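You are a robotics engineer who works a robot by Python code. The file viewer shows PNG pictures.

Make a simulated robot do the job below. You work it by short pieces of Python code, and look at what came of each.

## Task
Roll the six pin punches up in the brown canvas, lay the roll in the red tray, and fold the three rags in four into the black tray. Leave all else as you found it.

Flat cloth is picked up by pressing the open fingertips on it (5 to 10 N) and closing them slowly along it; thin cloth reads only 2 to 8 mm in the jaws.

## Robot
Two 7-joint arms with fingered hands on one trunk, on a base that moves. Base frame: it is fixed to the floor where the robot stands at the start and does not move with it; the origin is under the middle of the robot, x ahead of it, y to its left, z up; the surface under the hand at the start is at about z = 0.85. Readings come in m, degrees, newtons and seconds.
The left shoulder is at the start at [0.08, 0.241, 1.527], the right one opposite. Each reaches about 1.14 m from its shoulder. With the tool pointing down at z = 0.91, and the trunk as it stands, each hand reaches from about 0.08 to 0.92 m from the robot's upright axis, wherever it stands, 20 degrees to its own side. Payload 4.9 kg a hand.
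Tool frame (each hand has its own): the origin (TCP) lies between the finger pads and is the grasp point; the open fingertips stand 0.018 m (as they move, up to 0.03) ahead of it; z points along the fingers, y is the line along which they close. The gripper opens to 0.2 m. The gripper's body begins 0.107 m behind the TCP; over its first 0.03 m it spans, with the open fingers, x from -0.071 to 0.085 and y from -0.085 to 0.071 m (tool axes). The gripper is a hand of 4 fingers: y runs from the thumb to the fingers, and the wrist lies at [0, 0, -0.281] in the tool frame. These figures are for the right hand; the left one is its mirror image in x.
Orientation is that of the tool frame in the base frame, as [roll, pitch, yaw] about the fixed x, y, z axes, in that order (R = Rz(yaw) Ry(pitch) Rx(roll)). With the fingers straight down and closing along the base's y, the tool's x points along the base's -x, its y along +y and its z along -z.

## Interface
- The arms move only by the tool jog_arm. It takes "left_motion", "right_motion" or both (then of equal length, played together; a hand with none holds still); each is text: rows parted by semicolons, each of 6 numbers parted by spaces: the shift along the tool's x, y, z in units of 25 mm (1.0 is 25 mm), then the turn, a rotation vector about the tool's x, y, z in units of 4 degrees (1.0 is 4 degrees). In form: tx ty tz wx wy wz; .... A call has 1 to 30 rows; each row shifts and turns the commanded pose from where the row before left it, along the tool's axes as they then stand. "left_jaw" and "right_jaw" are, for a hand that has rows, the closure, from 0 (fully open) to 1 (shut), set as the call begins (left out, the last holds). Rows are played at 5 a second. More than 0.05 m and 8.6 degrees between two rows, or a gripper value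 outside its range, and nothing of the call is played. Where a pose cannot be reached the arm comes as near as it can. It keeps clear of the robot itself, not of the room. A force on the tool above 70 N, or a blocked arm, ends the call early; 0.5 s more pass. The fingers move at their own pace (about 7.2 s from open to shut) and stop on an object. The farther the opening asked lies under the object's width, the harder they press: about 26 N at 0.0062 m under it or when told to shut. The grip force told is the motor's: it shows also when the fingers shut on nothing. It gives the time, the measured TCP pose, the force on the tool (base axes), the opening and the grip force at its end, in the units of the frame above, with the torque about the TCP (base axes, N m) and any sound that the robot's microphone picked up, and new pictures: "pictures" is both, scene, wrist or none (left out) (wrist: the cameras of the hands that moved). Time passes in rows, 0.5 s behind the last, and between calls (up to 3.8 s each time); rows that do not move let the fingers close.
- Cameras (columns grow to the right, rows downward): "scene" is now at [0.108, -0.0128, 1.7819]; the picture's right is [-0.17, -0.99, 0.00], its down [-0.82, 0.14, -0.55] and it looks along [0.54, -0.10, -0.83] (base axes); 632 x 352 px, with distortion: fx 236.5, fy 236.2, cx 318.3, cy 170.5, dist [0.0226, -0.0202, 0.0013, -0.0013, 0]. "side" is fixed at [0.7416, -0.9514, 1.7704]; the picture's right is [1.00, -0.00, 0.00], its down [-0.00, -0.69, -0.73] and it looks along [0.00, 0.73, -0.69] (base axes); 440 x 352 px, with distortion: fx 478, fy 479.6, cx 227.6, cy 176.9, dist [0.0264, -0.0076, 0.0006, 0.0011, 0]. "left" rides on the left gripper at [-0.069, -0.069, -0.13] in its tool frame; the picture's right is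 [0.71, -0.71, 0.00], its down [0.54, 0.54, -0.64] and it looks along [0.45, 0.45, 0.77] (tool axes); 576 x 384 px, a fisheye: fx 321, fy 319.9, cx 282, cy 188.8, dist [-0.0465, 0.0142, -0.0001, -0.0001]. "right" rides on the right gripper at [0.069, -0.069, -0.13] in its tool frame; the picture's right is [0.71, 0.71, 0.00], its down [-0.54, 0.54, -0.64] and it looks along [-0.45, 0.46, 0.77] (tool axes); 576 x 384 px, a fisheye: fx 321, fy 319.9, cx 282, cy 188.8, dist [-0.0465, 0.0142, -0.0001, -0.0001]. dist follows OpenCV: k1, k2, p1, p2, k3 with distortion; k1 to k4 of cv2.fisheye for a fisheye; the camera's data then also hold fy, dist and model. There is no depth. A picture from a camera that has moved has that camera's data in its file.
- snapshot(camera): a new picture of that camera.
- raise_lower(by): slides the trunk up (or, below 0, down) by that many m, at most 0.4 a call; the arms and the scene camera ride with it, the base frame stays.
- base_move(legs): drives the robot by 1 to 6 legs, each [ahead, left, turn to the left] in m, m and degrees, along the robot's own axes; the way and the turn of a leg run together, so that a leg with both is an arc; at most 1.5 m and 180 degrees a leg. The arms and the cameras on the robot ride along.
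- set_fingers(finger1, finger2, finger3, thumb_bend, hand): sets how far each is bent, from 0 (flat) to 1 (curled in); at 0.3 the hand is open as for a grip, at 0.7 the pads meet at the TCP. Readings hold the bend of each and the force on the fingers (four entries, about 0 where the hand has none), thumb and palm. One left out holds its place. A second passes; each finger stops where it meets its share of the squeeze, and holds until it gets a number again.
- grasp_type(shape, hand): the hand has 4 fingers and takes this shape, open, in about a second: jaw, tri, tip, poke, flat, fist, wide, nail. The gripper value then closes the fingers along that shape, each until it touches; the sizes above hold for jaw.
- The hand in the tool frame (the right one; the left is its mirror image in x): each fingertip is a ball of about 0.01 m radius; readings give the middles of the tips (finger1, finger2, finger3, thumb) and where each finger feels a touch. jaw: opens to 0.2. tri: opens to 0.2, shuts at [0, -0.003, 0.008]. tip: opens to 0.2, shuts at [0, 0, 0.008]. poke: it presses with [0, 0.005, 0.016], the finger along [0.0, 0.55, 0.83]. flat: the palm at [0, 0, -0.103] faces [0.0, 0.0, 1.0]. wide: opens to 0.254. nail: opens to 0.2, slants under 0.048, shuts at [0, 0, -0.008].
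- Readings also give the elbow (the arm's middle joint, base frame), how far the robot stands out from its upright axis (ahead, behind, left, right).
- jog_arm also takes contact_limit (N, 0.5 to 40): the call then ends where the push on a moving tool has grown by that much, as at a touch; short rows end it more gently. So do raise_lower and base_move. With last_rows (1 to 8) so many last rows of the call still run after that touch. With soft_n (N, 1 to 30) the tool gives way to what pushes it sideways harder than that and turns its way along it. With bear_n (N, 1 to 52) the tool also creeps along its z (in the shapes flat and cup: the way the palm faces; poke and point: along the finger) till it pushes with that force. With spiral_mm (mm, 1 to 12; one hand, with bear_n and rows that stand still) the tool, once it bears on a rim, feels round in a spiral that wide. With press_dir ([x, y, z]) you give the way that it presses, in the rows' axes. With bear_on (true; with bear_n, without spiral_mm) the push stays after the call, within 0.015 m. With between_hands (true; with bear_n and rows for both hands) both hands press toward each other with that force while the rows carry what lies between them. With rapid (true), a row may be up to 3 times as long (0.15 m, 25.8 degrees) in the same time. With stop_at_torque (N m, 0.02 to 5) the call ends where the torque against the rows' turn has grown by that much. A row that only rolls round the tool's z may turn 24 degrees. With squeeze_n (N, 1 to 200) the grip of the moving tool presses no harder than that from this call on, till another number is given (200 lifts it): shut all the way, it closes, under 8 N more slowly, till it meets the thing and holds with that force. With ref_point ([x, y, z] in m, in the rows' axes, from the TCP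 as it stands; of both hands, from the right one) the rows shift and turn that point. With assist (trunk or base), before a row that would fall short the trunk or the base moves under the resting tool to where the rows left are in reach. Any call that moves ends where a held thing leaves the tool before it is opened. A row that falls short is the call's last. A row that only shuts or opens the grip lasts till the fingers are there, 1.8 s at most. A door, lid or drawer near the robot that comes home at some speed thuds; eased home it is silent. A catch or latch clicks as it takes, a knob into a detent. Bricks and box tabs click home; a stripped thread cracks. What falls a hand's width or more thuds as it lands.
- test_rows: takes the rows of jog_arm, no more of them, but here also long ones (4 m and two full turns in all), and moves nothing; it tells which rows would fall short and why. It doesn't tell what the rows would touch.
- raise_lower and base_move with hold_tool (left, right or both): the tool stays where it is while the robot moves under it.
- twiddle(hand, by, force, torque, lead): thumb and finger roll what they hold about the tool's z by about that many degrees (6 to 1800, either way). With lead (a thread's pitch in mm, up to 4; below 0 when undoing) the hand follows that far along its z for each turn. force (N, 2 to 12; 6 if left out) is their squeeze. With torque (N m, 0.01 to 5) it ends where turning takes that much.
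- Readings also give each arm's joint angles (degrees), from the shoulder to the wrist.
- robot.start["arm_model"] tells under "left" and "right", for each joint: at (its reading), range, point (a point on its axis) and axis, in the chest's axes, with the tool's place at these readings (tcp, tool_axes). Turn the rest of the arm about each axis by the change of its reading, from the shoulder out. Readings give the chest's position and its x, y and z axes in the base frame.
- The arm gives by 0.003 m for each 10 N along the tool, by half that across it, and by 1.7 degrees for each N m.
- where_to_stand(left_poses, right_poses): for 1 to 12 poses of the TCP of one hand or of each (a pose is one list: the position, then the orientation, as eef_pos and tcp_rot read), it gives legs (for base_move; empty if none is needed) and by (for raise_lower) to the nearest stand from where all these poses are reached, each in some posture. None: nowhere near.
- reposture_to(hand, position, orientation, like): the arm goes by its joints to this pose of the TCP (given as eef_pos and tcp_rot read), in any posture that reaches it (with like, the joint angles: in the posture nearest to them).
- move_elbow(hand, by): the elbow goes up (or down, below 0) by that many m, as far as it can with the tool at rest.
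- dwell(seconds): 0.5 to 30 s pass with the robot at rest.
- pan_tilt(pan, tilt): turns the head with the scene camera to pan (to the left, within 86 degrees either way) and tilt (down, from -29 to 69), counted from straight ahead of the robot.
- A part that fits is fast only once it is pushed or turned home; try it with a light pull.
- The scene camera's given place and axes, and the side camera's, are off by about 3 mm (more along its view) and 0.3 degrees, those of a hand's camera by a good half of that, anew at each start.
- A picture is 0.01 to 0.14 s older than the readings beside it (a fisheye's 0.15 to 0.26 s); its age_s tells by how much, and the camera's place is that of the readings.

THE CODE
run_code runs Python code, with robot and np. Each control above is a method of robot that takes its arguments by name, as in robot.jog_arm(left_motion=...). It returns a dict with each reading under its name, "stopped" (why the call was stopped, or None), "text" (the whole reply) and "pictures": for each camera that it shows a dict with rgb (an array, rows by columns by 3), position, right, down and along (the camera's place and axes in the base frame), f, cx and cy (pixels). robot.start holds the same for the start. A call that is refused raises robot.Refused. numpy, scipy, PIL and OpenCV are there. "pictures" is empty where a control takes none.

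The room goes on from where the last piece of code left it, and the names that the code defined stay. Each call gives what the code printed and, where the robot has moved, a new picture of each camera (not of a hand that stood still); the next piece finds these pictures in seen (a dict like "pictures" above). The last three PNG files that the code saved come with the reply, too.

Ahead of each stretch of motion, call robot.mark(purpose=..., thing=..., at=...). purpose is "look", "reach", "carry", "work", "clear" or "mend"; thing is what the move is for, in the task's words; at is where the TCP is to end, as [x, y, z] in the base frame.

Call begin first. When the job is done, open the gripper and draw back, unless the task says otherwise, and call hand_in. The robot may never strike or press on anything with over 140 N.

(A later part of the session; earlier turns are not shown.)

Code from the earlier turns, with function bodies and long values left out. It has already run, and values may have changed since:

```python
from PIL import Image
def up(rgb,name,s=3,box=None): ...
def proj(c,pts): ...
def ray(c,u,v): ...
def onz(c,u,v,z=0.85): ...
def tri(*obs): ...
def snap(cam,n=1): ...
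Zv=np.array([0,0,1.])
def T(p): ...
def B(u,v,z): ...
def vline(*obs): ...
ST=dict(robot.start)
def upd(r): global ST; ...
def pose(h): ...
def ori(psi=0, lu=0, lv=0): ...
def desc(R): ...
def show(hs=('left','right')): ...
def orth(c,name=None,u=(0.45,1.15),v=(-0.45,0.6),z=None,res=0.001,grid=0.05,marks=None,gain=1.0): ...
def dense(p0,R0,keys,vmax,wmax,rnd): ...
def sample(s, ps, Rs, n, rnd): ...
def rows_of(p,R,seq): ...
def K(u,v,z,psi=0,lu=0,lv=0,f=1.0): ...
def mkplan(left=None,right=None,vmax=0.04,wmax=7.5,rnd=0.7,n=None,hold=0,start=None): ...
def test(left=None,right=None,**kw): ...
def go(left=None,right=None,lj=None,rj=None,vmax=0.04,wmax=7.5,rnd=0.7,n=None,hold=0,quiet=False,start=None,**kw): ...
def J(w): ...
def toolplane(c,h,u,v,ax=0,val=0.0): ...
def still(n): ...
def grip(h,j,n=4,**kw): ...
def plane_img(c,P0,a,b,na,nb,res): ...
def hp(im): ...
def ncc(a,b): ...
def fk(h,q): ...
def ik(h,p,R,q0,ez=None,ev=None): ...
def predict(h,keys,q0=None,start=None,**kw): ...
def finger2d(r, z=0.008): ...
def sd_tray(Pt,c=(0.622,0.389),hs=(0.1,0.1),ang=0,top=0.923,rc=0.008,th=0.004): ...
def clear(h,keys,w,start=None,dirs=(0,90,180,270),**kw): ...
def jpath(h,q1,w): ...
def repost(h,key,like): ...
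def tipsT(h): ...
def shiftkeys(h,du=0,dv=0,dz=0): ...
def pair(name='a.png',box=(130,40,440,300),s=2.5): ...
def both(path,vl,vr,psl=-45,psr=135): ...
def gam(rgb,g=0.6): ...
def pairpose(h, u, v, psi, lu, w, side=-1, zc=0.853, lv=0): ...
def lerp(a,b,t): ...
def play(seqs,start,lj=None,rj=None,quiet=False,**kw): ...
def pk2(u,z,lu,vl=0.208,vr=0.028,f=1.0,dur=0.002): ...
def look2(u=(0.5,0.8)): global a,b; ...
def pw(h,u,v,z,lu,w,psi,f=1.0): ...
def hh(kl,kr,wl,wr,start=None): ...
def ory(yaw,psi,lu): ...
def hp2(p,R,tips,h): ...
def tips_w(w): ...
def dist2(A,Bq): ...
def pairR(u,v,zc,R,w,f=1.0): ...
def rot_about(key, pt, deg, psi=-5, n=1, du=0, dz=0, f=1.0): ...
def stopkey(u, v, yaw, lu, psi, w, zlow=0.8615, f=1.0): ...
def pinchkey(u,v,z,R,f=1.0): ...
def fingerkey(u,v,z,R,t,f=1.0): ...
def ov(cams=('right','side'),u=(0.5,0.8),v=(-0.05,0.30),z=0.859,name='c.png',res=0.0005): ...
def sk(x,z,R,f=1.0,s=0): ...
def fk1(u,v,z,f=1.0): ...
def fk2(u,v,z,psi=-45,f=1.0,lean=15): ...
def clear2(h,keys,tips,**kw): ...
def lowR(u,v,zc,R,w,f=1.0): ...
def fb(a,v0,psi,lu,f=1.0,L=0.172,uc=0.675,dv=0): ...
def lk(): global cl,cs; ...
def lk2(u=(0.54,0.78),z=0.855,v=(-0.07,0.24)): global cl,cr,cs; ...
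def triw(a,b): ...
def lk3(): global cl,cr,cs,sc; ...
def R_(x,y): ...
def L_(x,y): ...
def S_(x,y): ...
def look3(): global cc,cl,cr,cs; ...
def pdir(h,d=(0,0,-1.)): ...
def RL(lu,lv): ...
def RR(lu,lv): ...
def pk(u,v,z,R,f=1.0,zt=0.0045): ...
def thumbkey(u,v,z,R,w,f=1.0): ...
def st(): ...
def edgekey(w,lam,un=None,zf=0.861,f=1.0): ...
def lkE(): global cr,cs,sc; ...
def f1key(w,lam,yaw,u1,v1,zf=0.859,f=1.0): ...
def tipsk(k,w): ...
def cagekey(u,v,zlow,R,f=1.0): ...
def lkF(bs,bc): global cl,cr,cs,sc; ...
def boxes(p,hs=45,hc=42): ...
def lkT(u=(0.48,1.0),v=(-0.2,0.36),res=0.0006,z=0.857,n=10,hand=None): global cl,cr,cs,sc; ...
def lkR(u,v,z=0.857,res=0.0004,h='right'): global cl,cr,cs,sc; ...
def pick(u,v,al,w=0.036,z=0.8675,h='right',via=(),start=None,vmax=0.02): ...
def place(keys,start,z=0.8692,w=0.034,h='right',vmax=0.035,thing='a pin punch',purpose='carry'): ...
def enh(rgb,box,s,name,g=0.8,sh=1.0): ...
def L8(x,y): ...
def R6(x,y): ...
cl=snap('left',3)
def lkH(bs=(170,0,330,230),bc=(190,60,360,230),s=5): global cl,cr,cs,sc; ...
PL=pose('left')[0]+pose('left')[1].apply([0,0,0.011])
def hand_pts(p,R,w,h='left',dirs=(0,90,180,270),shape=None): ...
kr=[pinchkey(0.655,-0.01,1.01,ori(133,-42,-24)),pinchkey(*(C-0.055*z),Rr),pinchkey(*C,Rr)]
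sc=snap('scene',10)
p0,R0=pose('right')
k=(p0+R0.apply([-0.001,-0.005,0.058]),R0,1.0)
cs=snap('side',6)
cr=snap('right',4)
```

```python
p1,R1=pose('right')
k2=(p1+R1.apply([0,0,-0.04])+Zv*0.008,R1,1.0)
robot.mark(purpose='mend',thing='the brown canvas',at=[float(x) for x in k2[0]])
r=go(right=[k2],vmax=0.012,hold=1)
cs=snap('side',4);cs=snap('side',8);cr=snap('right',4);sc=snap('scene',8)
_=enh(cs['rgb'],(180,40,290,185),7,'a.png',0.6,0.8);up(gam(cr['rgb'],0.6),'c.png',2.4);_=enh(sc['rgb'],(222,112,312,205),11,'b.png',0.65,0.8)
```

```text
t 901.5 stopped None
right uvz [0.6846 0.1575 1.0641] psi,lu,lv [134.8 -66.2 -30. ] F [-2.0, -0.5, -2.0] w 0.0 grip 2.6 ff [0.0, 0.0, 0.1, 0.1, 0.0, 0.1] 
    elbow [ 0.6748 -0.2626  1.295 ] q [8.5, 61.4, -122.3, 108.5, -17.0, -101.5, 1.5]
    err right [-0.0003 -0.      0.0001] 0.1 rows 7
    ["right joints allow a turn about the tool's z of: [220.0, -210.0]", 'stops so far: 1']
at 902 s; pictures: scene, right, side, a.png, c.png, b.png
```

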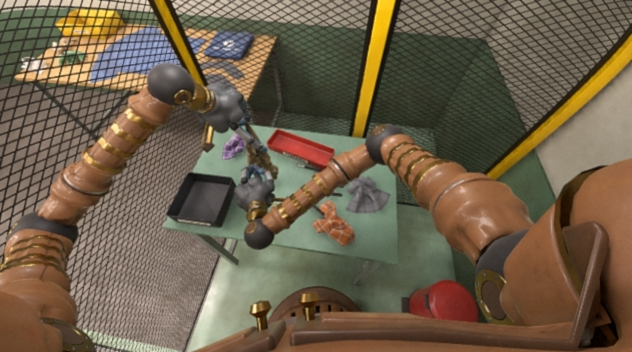

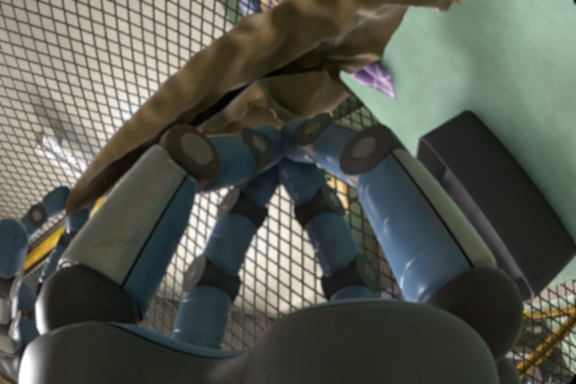

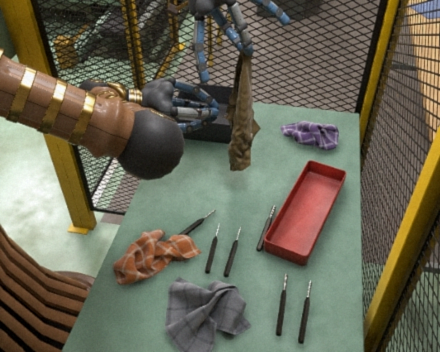

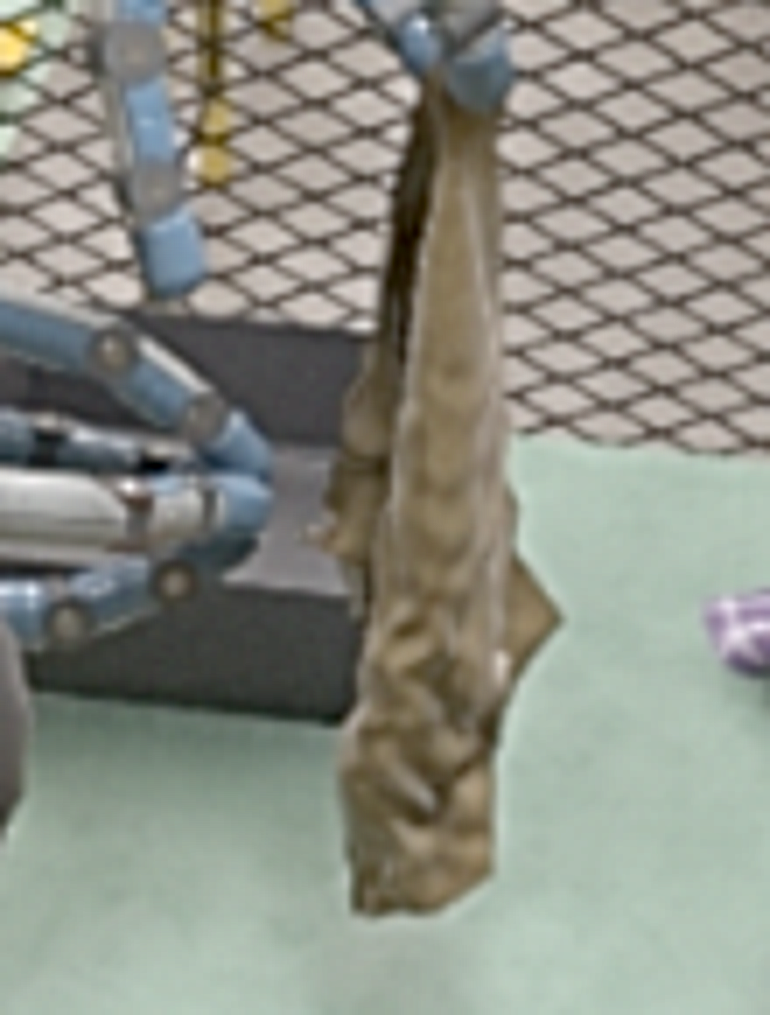

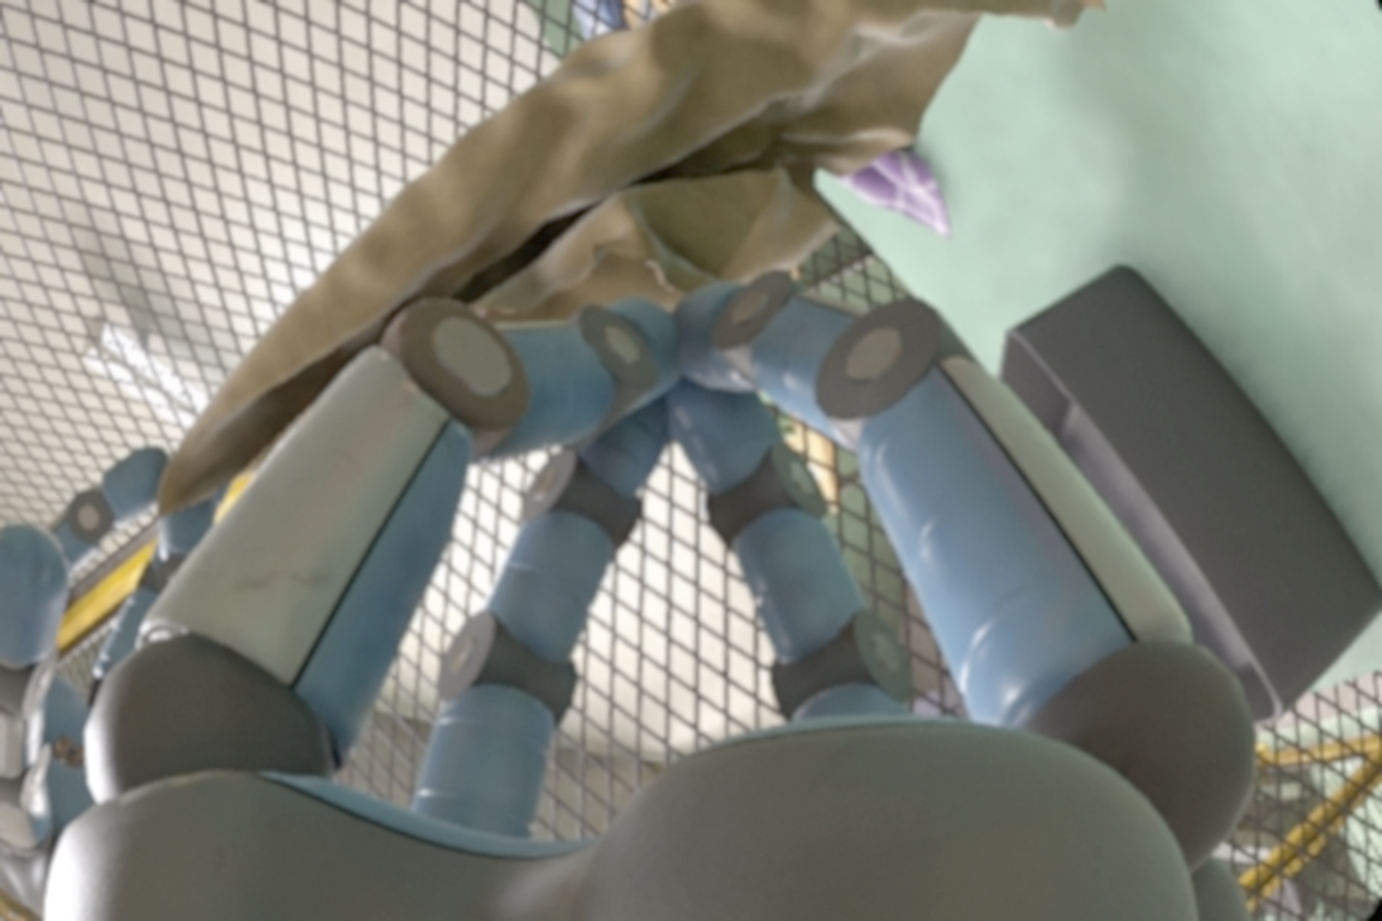

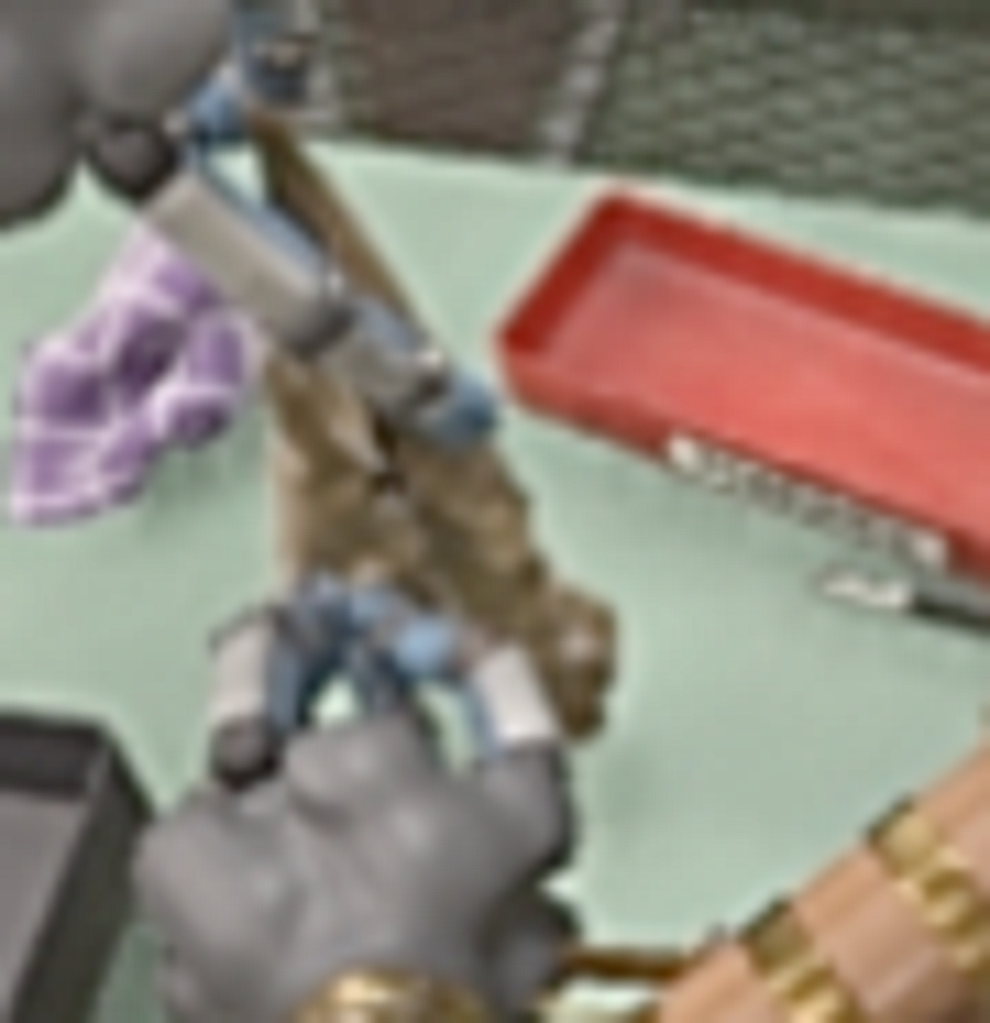

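```python
kr=[pinchkey(0.63,0.03,1.04,ori(128,-50,-28)),pinchkey(0.64,-0.17,1.03,ori(110,-15,-22))]
kl=[pinchkey(0.76,0.15,1.232,ori(-52,-32,9)),pinchkey(0.725,0.025,1.205,ori(-60,-28,14))]
hh(kl,kr,0.0,0.0);ql=predict('left',kl);predict('right',kr);test(left=kl,right=kr)
kl2=[pinchkey(0.735,0.10,1.10,ori(-68,-20,16)),pinchkey(0.765,0.255,0.95,ori(-85,-5,20))]
s0={'left':kl[-1][:2],'right':kr[-1][:2]}
hh(kl2,None,0.0,0.2,start=s0);predict('left',kl2,q0=ql,start=s0);clear('left',kl2,0.0,start=s0)
```

```text
hand-hand mm [71. 64. 56. 51. 48. 48. 59. 75. 79. 89. 95.]
left pred elbow v range 0.4001 0.442 end [0.374  0.4001 1.2777] q [ 42.  55. -81. 129.  49. -90.  -4.] maxerr 0.0
right pred elbow v range -0.6417 -0.2744 end [ 0.6462 -0.6417  1.4694] q [  61.   86. -134.  141.   25.  -53.   10.] maxerr 0.0
11 rows: every row is in reach
left fingertips at the last pose, as now bent (base frame): [[0.616, -0.149, 1.174], [0.723, -0.111, 1.206], [0.819, -0.061, 1.24], [0.717, -0.098, 1.198]]
right fingertips at the last pose, as now bent (base frame): [[0.59, -0.285, 1.024], [0.598, -0.273, 1.031], [0.612, -0.28, 1.033], [0.603, -0.291, 1.027]]
hand-hand mm [ 66.  73.  83.  97. 123. 156. 192. 230. 268. 300. 314.]
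left pred elbow v range 0.4035 0.4303 end [0.3347 0.4225 1.274 ] q [ 49.  55. -89.  81.  74. -76. -74.] maxerr 0.0
left clearance mm black,red,table,lfence,bfence [ 38.9  96.   82.5 156.3 211.2] at rows [10 10 10 10 10]
at 902 s; pictures: scene, side
```

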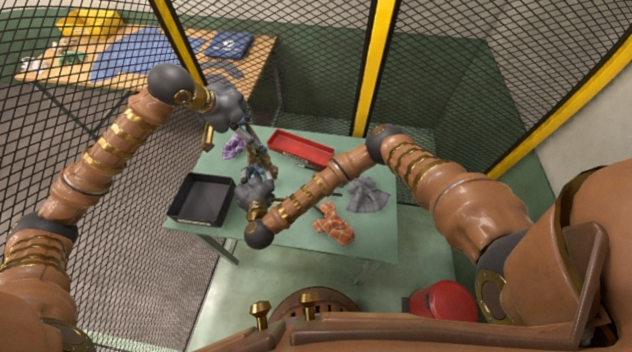

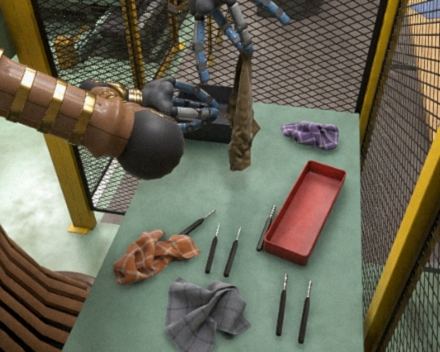

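```python
print(T(onz(sc,445,216,0.0)))
robot.mark(purpose='mend',thing='the brown canvas',at=[float(x) for x in kl2[-1][0]])
r=go(left=kl,right=kr,vmax=0.03,wmax=7,quiet=True)
r=go(left=kl2,start={'left':kl[-1][:2]},vmax=0.025,wmax=5,hold=1)
r=upd(robot.grasp_type(shape='tip',hand='right'))
def lkC(u,v,z=0.858,res=0.0005):
    global cs,sc,cr,cl
    cs=snap('side',10);sc=snap('scene',10);cl=snap('left',4);cr=snap('right',4)
    up(np.hstack([gam(cl['rgb'],0.75),gam(cr['rgb'],0.75)]),'a.png',1.7)
    Image.fromarray(np.hstack([orth(c,None,u=u,v=v,z=z,res=res,gain=1.3,grid=0.02 if res<0.00055 else 0.05,marks=tipsT('right')+tipsT('left')) for c in (cr,cs,sc)])).save('c.png')
lkC((0.60,0.88),(-0.06,0.27))
```

```text
[ 1.1375 -1.0349  0.    ]
t 911.1 stopped None
left uvz [0.7645 0.2566 0.9568] psi,lu,lv [-85.  -5.  20.] F [0.6, -1.0, 0.7] w 0.0 grip 26.5 ff [0.0, 0.0, 0.0, 0.1, 0.0, 0.1] 
    elbow [0.3312 0.4261 1.277 ] q [50.1, 56.0, -90.0, 82.1, 74.6, -75.7, -72.8]
    err left [ 0.0002 -0.0011 -0.0007] 0.05 rows 17
    ["left joints allow a turn about the tool's z of: [100.0, -260.0]", 'stops so far: 1']
at 912 s; pictures: scene, right, left, side, a.png, c.png
```

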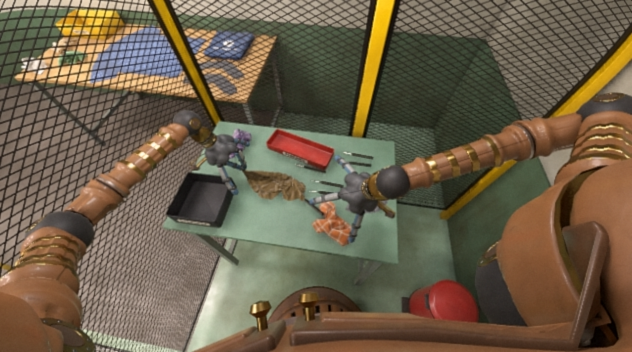

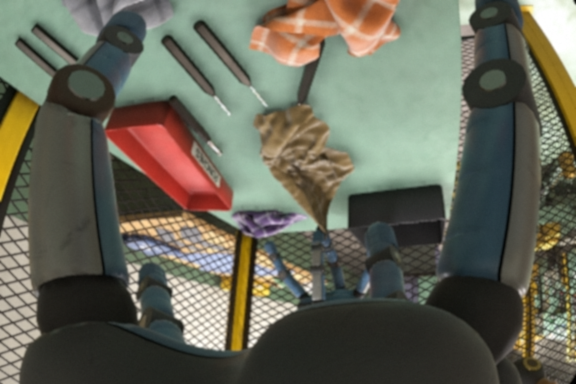

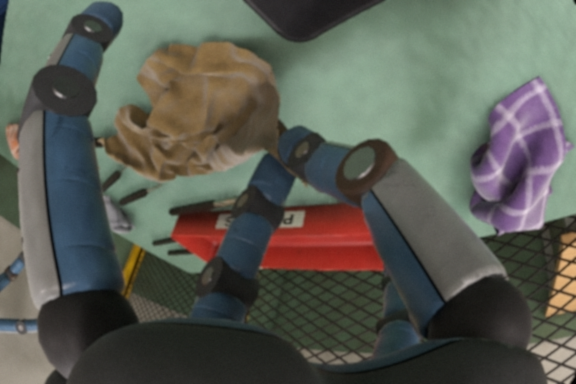

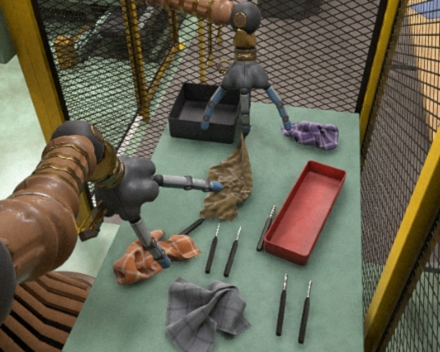

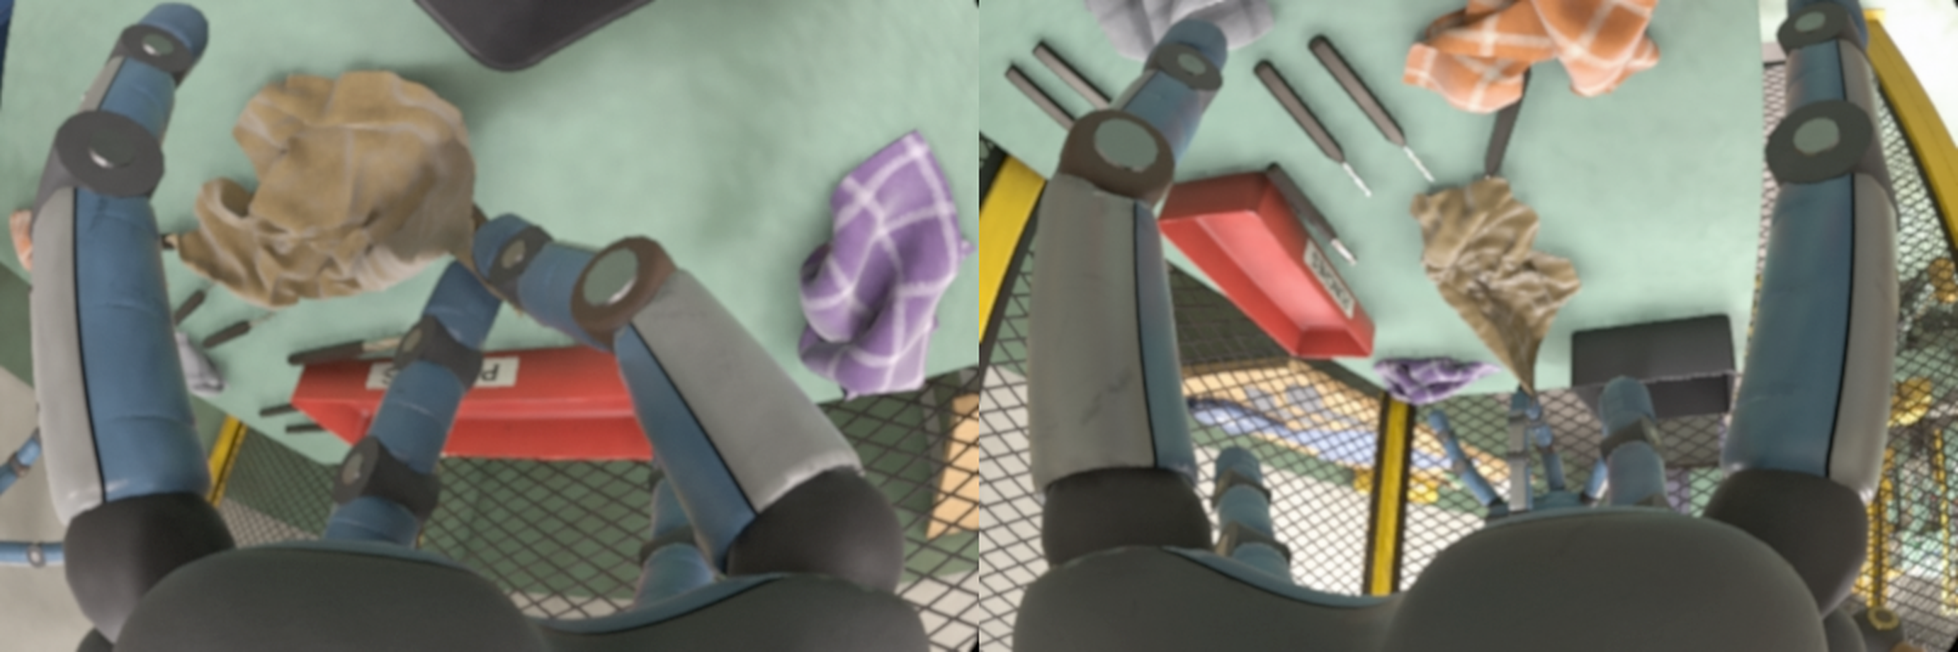

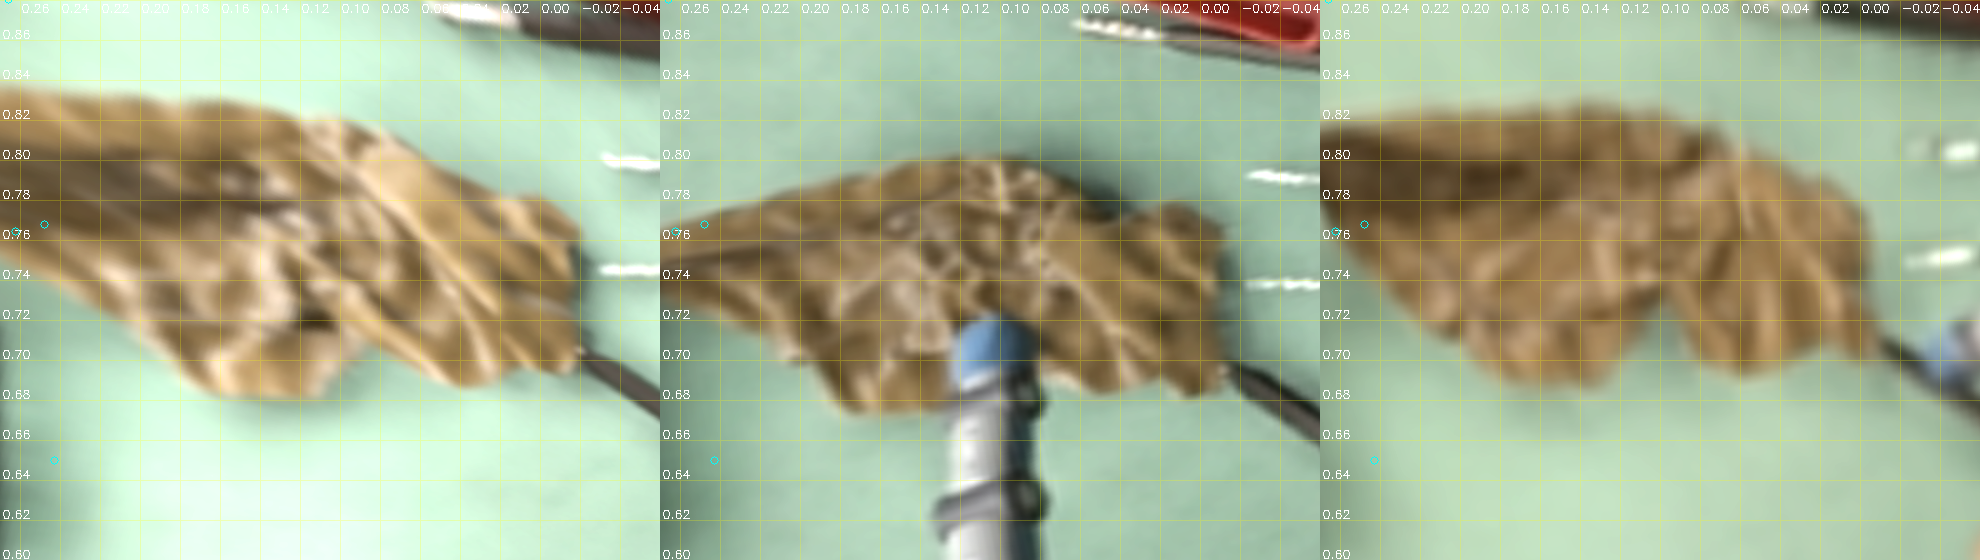

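```python
cl=snap('left',12);cr=snap('right',12)
_=enh(cl['rgb'],(95,30,300,190),7,'a.png',0.8,1.2);_=enh(cr['rgb'],(245,95,365,235),9,'b.png',0.75,1.0)
orth(cl,'c.png',u=(0.62,0.86),v=(-0.04,0.26),z=0.858,res=0.0003,gain=1.4,grid=0.02);print(T(cl['position']))
```

```text
[0.6794 0.3589 1.0507]
at 912 s; pictures: a.png, b.png, c.png
```

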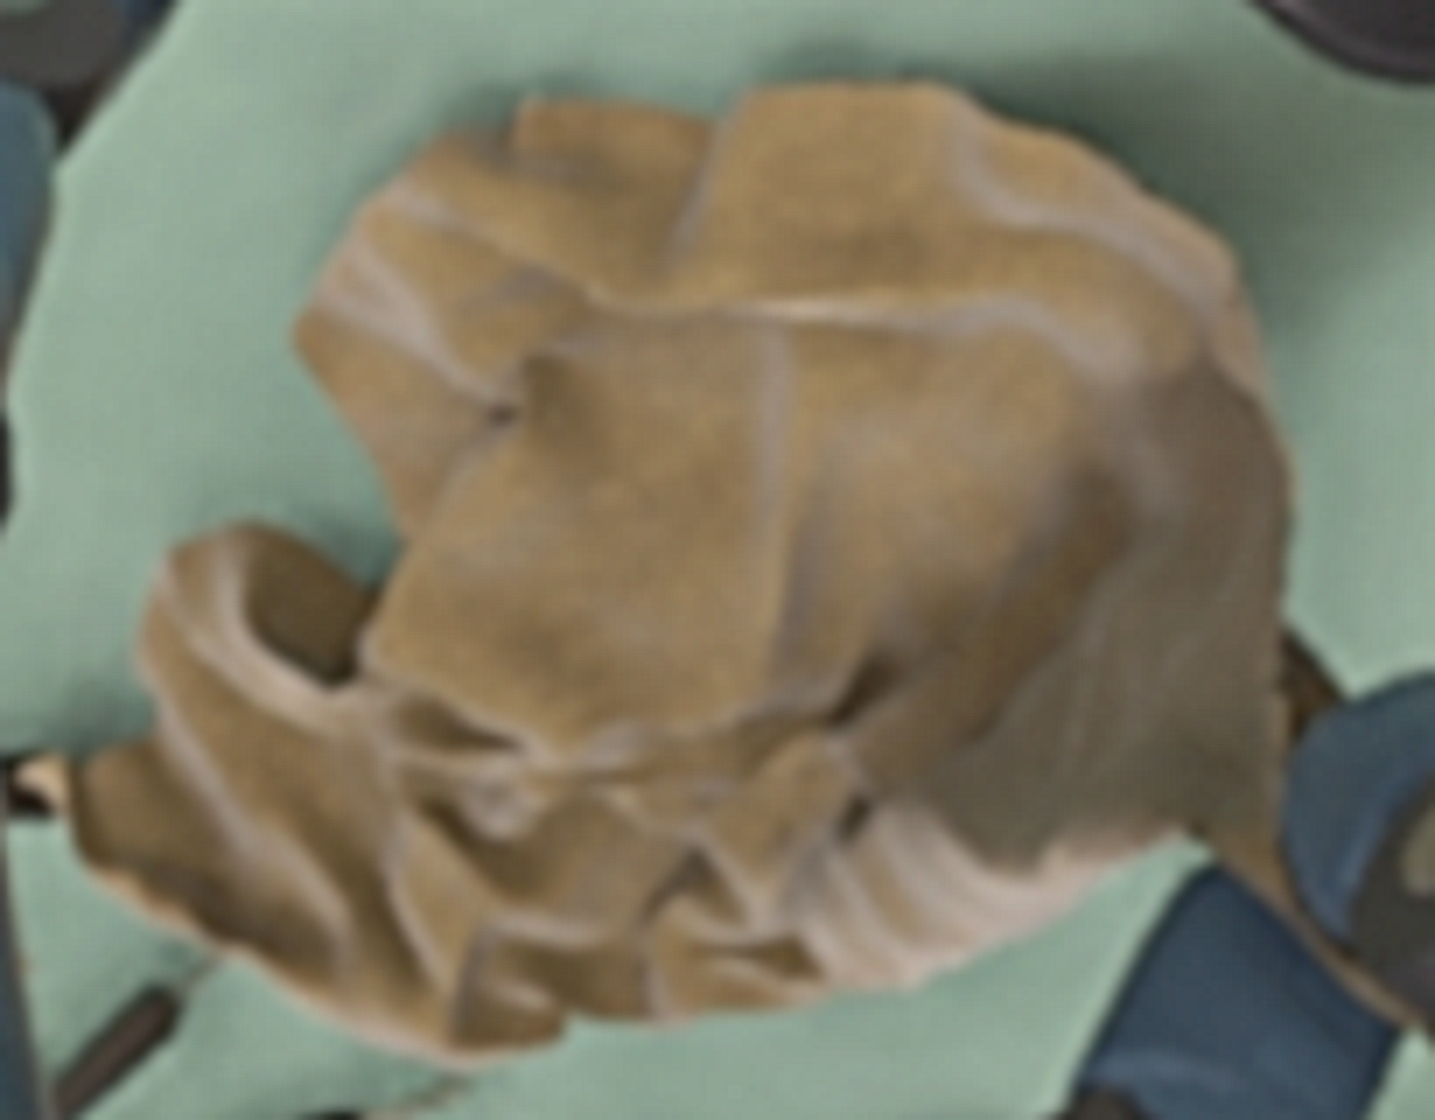

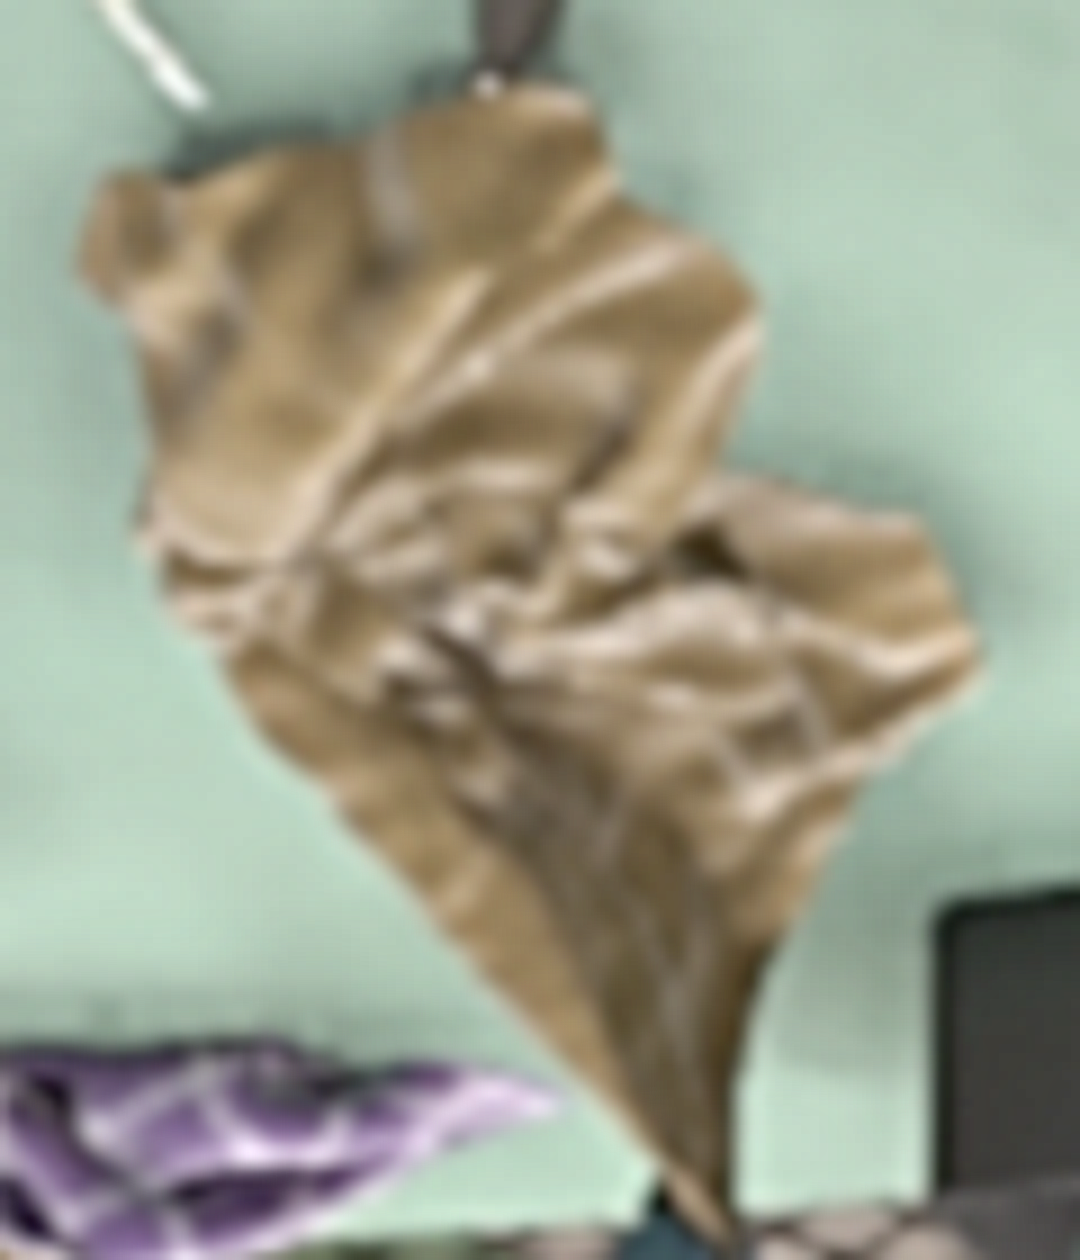

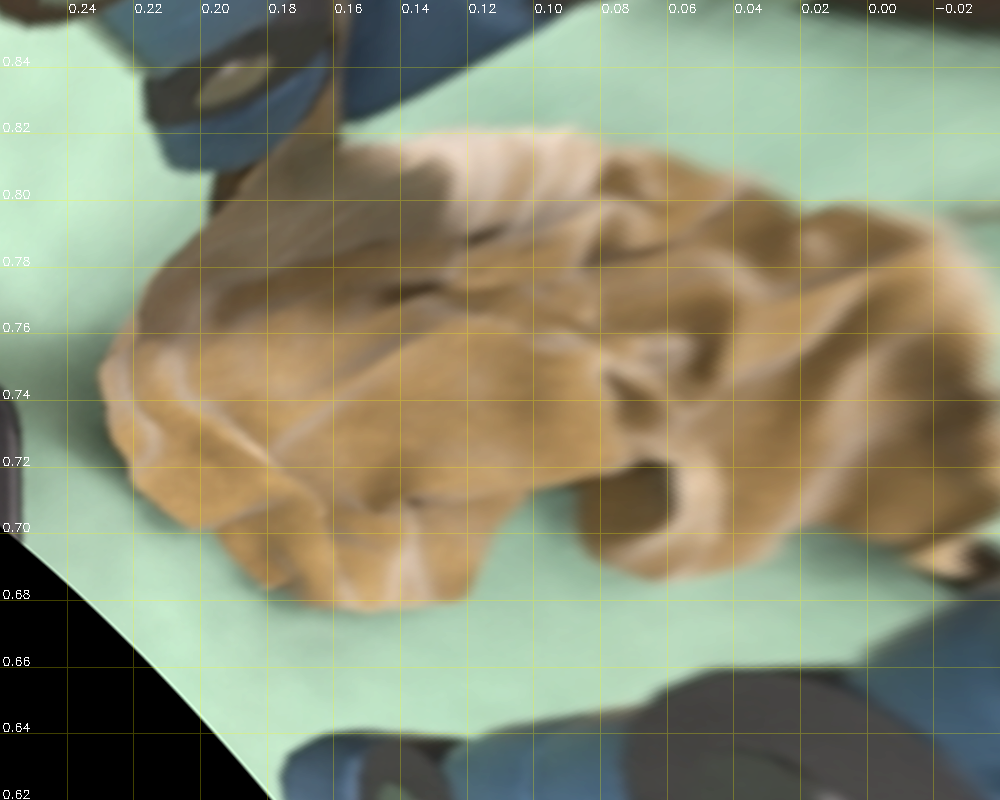

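```python
Rr=ori(90,-5,0)
kr=[pinchkey(0.675,0.03,0.98,ori(97,-8,-8)),pinchkey(0.693,0.134,0.905,Rr),pinchkey(0.693,0.136,0.8598,Rr,0.4)]
kl=[pinchkey(0.766,0.258,0.948,ori(-85,-3,28))]
hh(kl,kr,0.0,0.06);clear('right',kr,0.04);predict('left',kl);predict('right',kr);test(left=kl,right=kr)
```

```text
hand-hand mm [330. 303. 269. 233. 197. 163. 128.  95.  64.  40.  31.  33.  34.  35.]
right clearance mm black,red,table,lfence,bfence [ 71.   73.7  -1.7 347.  282.9] at rows [13 13 13 13 13]
left pred elbow v range 0.415 0.4214 end [0.3431 0.415  1.2727] q [ 48.  55. -86.  73.  83. -78. -82.] maxerr 0.0
right pred elbow v range -0.628 -0.2366 end [ 0.6862 -0.2366  1.3291] q [   6.   66. -111.   77.   63.  -67.   11.] maxerr 0.0
14 rows: every row is in reach
left fingertips at the last pose, as now bent (base frame): [[0.685, 0.128, 0.949], [0.802, 0.11, 0.949], [0.915, 0.107, 0.951], [0.8, 0.124, 0.941]]
right fingertips at the last pose, as now bent (base frame): [[0.567, 0.034, 0.865], [0.727, 0.117, 0.858], [0.845, -0.016, 0.89], [0.687, -0.099, 0.859]]
at 912 s; pictures: scene, side
```

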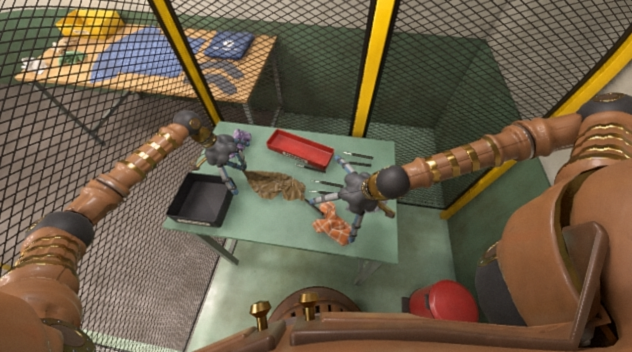

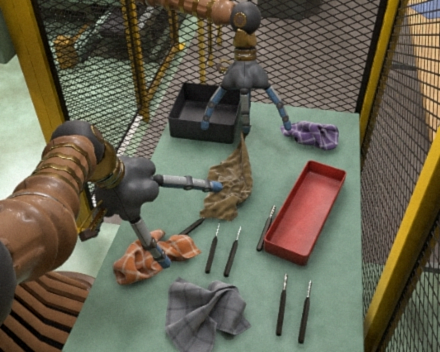

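```python
Rr=ori(90,0,0)
kr=[pinchkey(0.675,0.02,0.985,ori(97,-6,-8)),pinchkey(0.693,0.134,0.905,Rr)]
robot.mark(purpose='reach',thing='the brown canvas',at=[float(x) for x in B(0.693,0.136,0.868)])
r=go(left=kl,right=kr,rj=J(0.04),n=28,vmax=0.03)
cr=snap('right',6);cl=snap('left',4)
up(gam(cr['rgb'],0.7),'a.png',2.4)
Image.fromarray(np.hstack([orth(c,None,u=(0.63,0.80),v=(0.04,0.24),z=0.858,res=0.0003,gain=1.5,grid=0.02,marks=tipsT('right')) for c in (cr,cl)])).save('c.png')
```

```text
t 919.2 stopped None
left uvz [0.7666 0.2619 0.955 ] psi,lu,lv [-84.6  -3.1  28.1] F [0.2, -1.3, 0.1] w 0.0 grip 25.8 ff [0.0, 0.0, 0.0, 0.0, 0.1, 0.0] 
    elbow [0.3379 0.4171 1.272 ] q [48.6, 54.6, -86.0, 74.5, 82.6, -77.8, -80.7]
right uvz [0.6936 0.1346 0.9131] psi,lu,lv [89.8 -0.  -0.2] F [1.5, 0.0, 0.9] w 0.0399 grip 0.0 ff [0.0, 0.1, 0.0, 0.0, 0.1, 0.1] 
    elbow [ 0.7054 -0.2519  1.358 ] q [8.2, 69.4, -109.4, 81.4, 70.8, -68.6, 8.7]
    err left [ 0.001   0.0001 -0.0001] 0.41 rows 28
    err right [0.0006 0.0006 0.0001] 0.28 rows 28
    ["left joints allow a turn about the tool's z of: [90.0, -260.0]", "right joints allow a turn about the tool's z of: [190.0, -180.0]", 'stops so far: 1']
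at 919 s; pictures: scene, right, left, side, a.png, c.png
```

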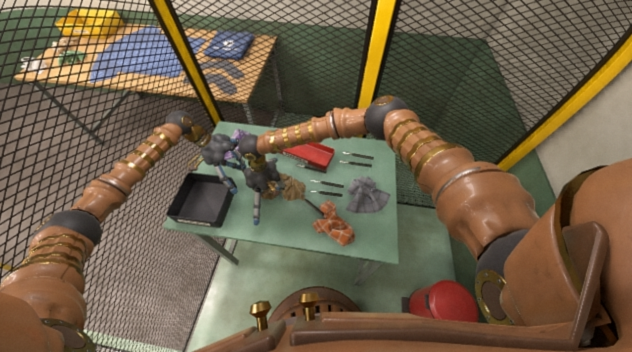

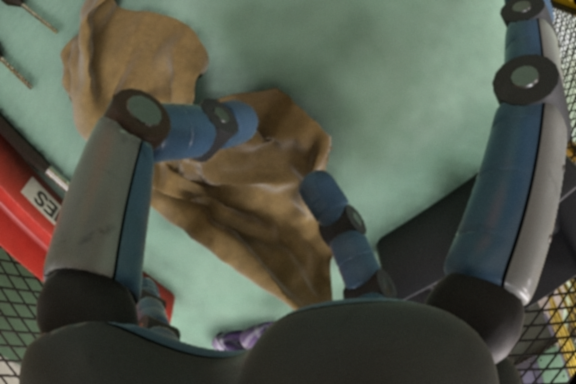

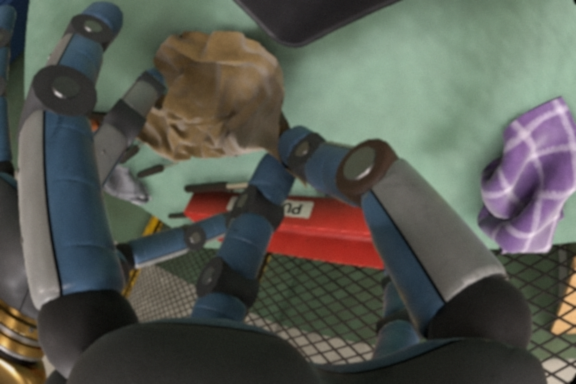

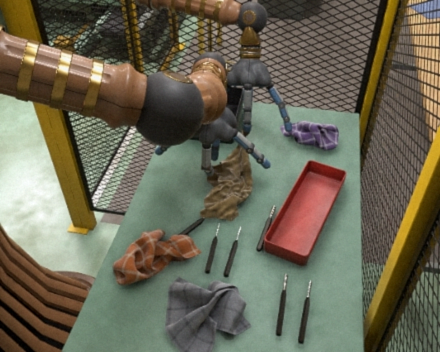

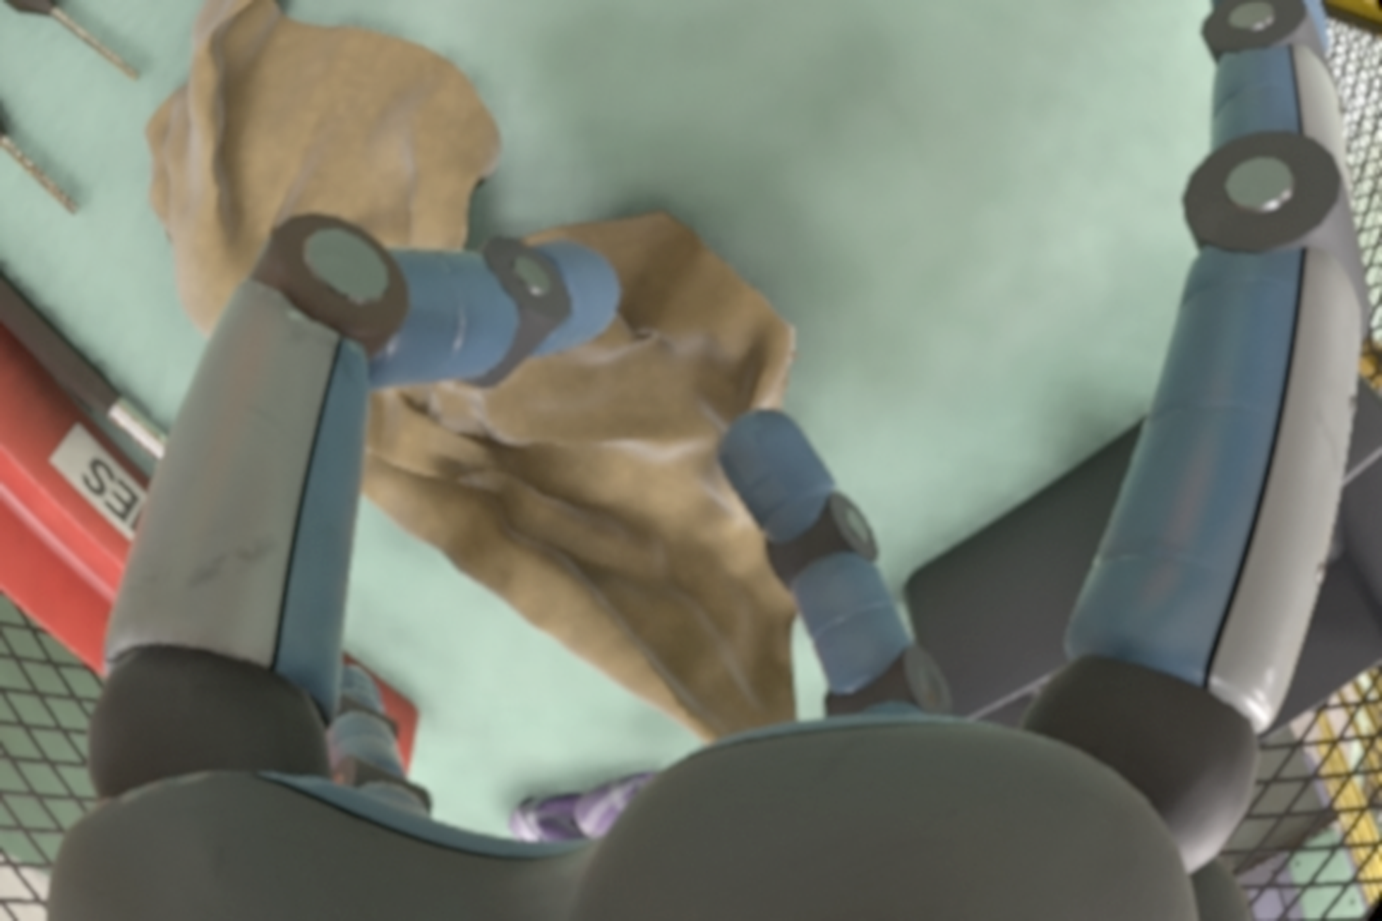

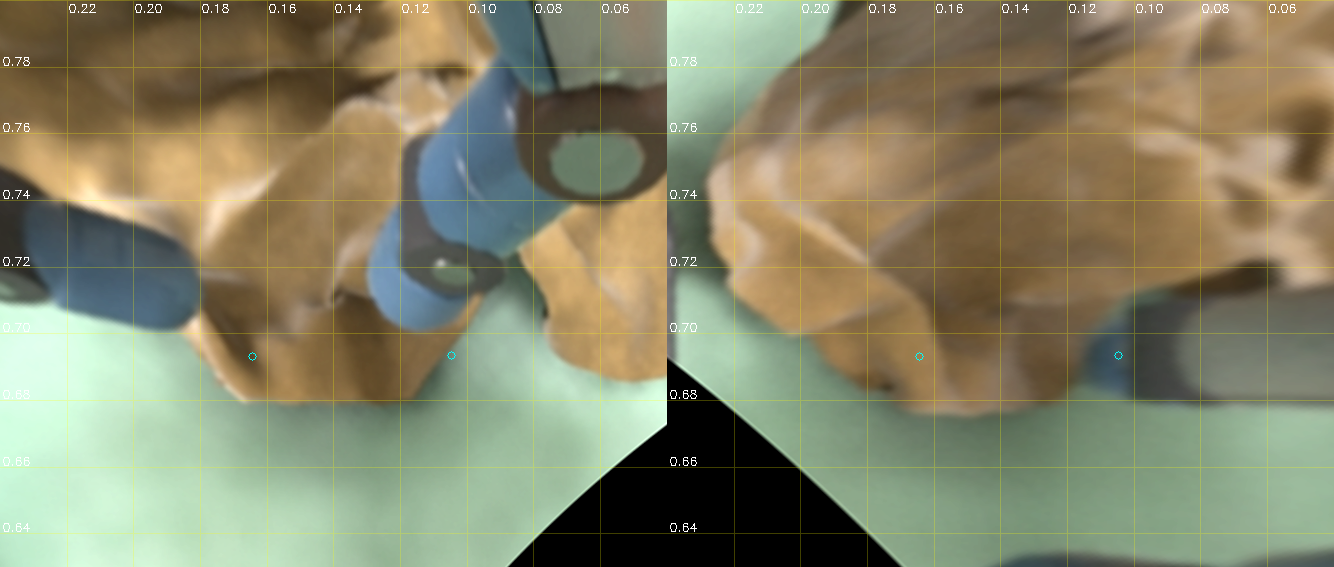

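```python
r=go(right=[pinchkey(0.692,0.138,0.8598,Rr,0.5)],vmax=0.018,hold=1)
r=grip('right',1.0,8,bear_n=7,press_dir=pdir('right'))
def tipc(h):
    t=np.array(ST[h+'_fingertips']);p,R=pose(h)
    return T(p+R.apply((t[1]+t[3])/2))
kl=[pinchkey(0.77,0.25,0.99,ori(-87,-6,26)),pinchkey(0.78,0.235,1.17,ori(-90,-25,20))]
kr=[pinchkey(0.715,0.105,0.95,ori(90,-6,-12)),pinchkey(0.78,0.06,1.17,ori(90,-25,-22))]
hh(kl,kr,0,0);predict('left',kl);predict('right',kr);test(left=kl,right=kr)
cr=snap('right',3);up(gam(cr['rgb'],0.7),'a.png',2)
```

```text
t 921.3 stopped None
right uvz [0.6927 0.1378 0.8693] psi,lu,lv [90.3  0.1 -0.2] F [1.0, 1.3, 4.7] w 0.0416 grip 0.1 ff [0.0, 0.0, 0.1, 0.1, 0.2, 0.1] 
    elbow [ 0.6909 -0.2393  1.335 ] q [6.1, 66.3, -110.5, 75.8, 69.9, -65.5, 6.2]
    err right [ 0.0007 -0.0002  0.0015] 0.37 rows 8
    ["right joints allow a turn about the tool's z of: [190.0, -180.0]", 'stops so far: 1']
t 924.8 stopped None
right uvz [0.6931 0.138  0.871 ] psi,lu,lv [90.2  0.  -0.2] F [1.5, -1.2, 7.2] w 0.0 grip 26.4 ff [0.0, 0.0, 0.0, 0.0, 0.6, 0.0] 
    elbow [ 0.6909 -0.2393  1.336 ] q [6.1, 66.3, -110.4, 75.8, 69.8, -65.7, 6.3]
   tips [[0.1163, 0.0001, 0.0066], [0.0011, 0.0073, 0.009], [-0.1162, -0.0004, 0.0058], [0.0002, -0.01, 0.0091]]
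hand-hand mm [49. 60. 70. 75. 73. 71. 70. 72. 75. 77.]
left pred elbow v range 0.4211 0.4732 end [0.2838 0.4732 1.3148] q [ 59.  61. -81. 109.  71. -75. -64.] maxerr 0.0
right pred elbow v range -0.446 -0.2523 end [ 0.7409 -0.446   1.4804] q [  35.   85. -103.  122.   46.  -70.   25.] maxerr 0.0
10 rows: every row is in reach
left fingertips at the last pose, as now bent (base frame): [[0.704, 0.103, 1.124], [0.811, 0.084, 1.171], [0.913, 0.081, 1.22], [0.813, 0.099, 1.164]]
right fingertips at the last pose, as now bent (base frame): [[0.675, -0.052, 1.121], [0.778, -0.072, 1.169], [0.879, -0.108, 1.217], [0.778, -0.089, 1.163]]
at 925 s; pictures: scene, right, side, a.png
```

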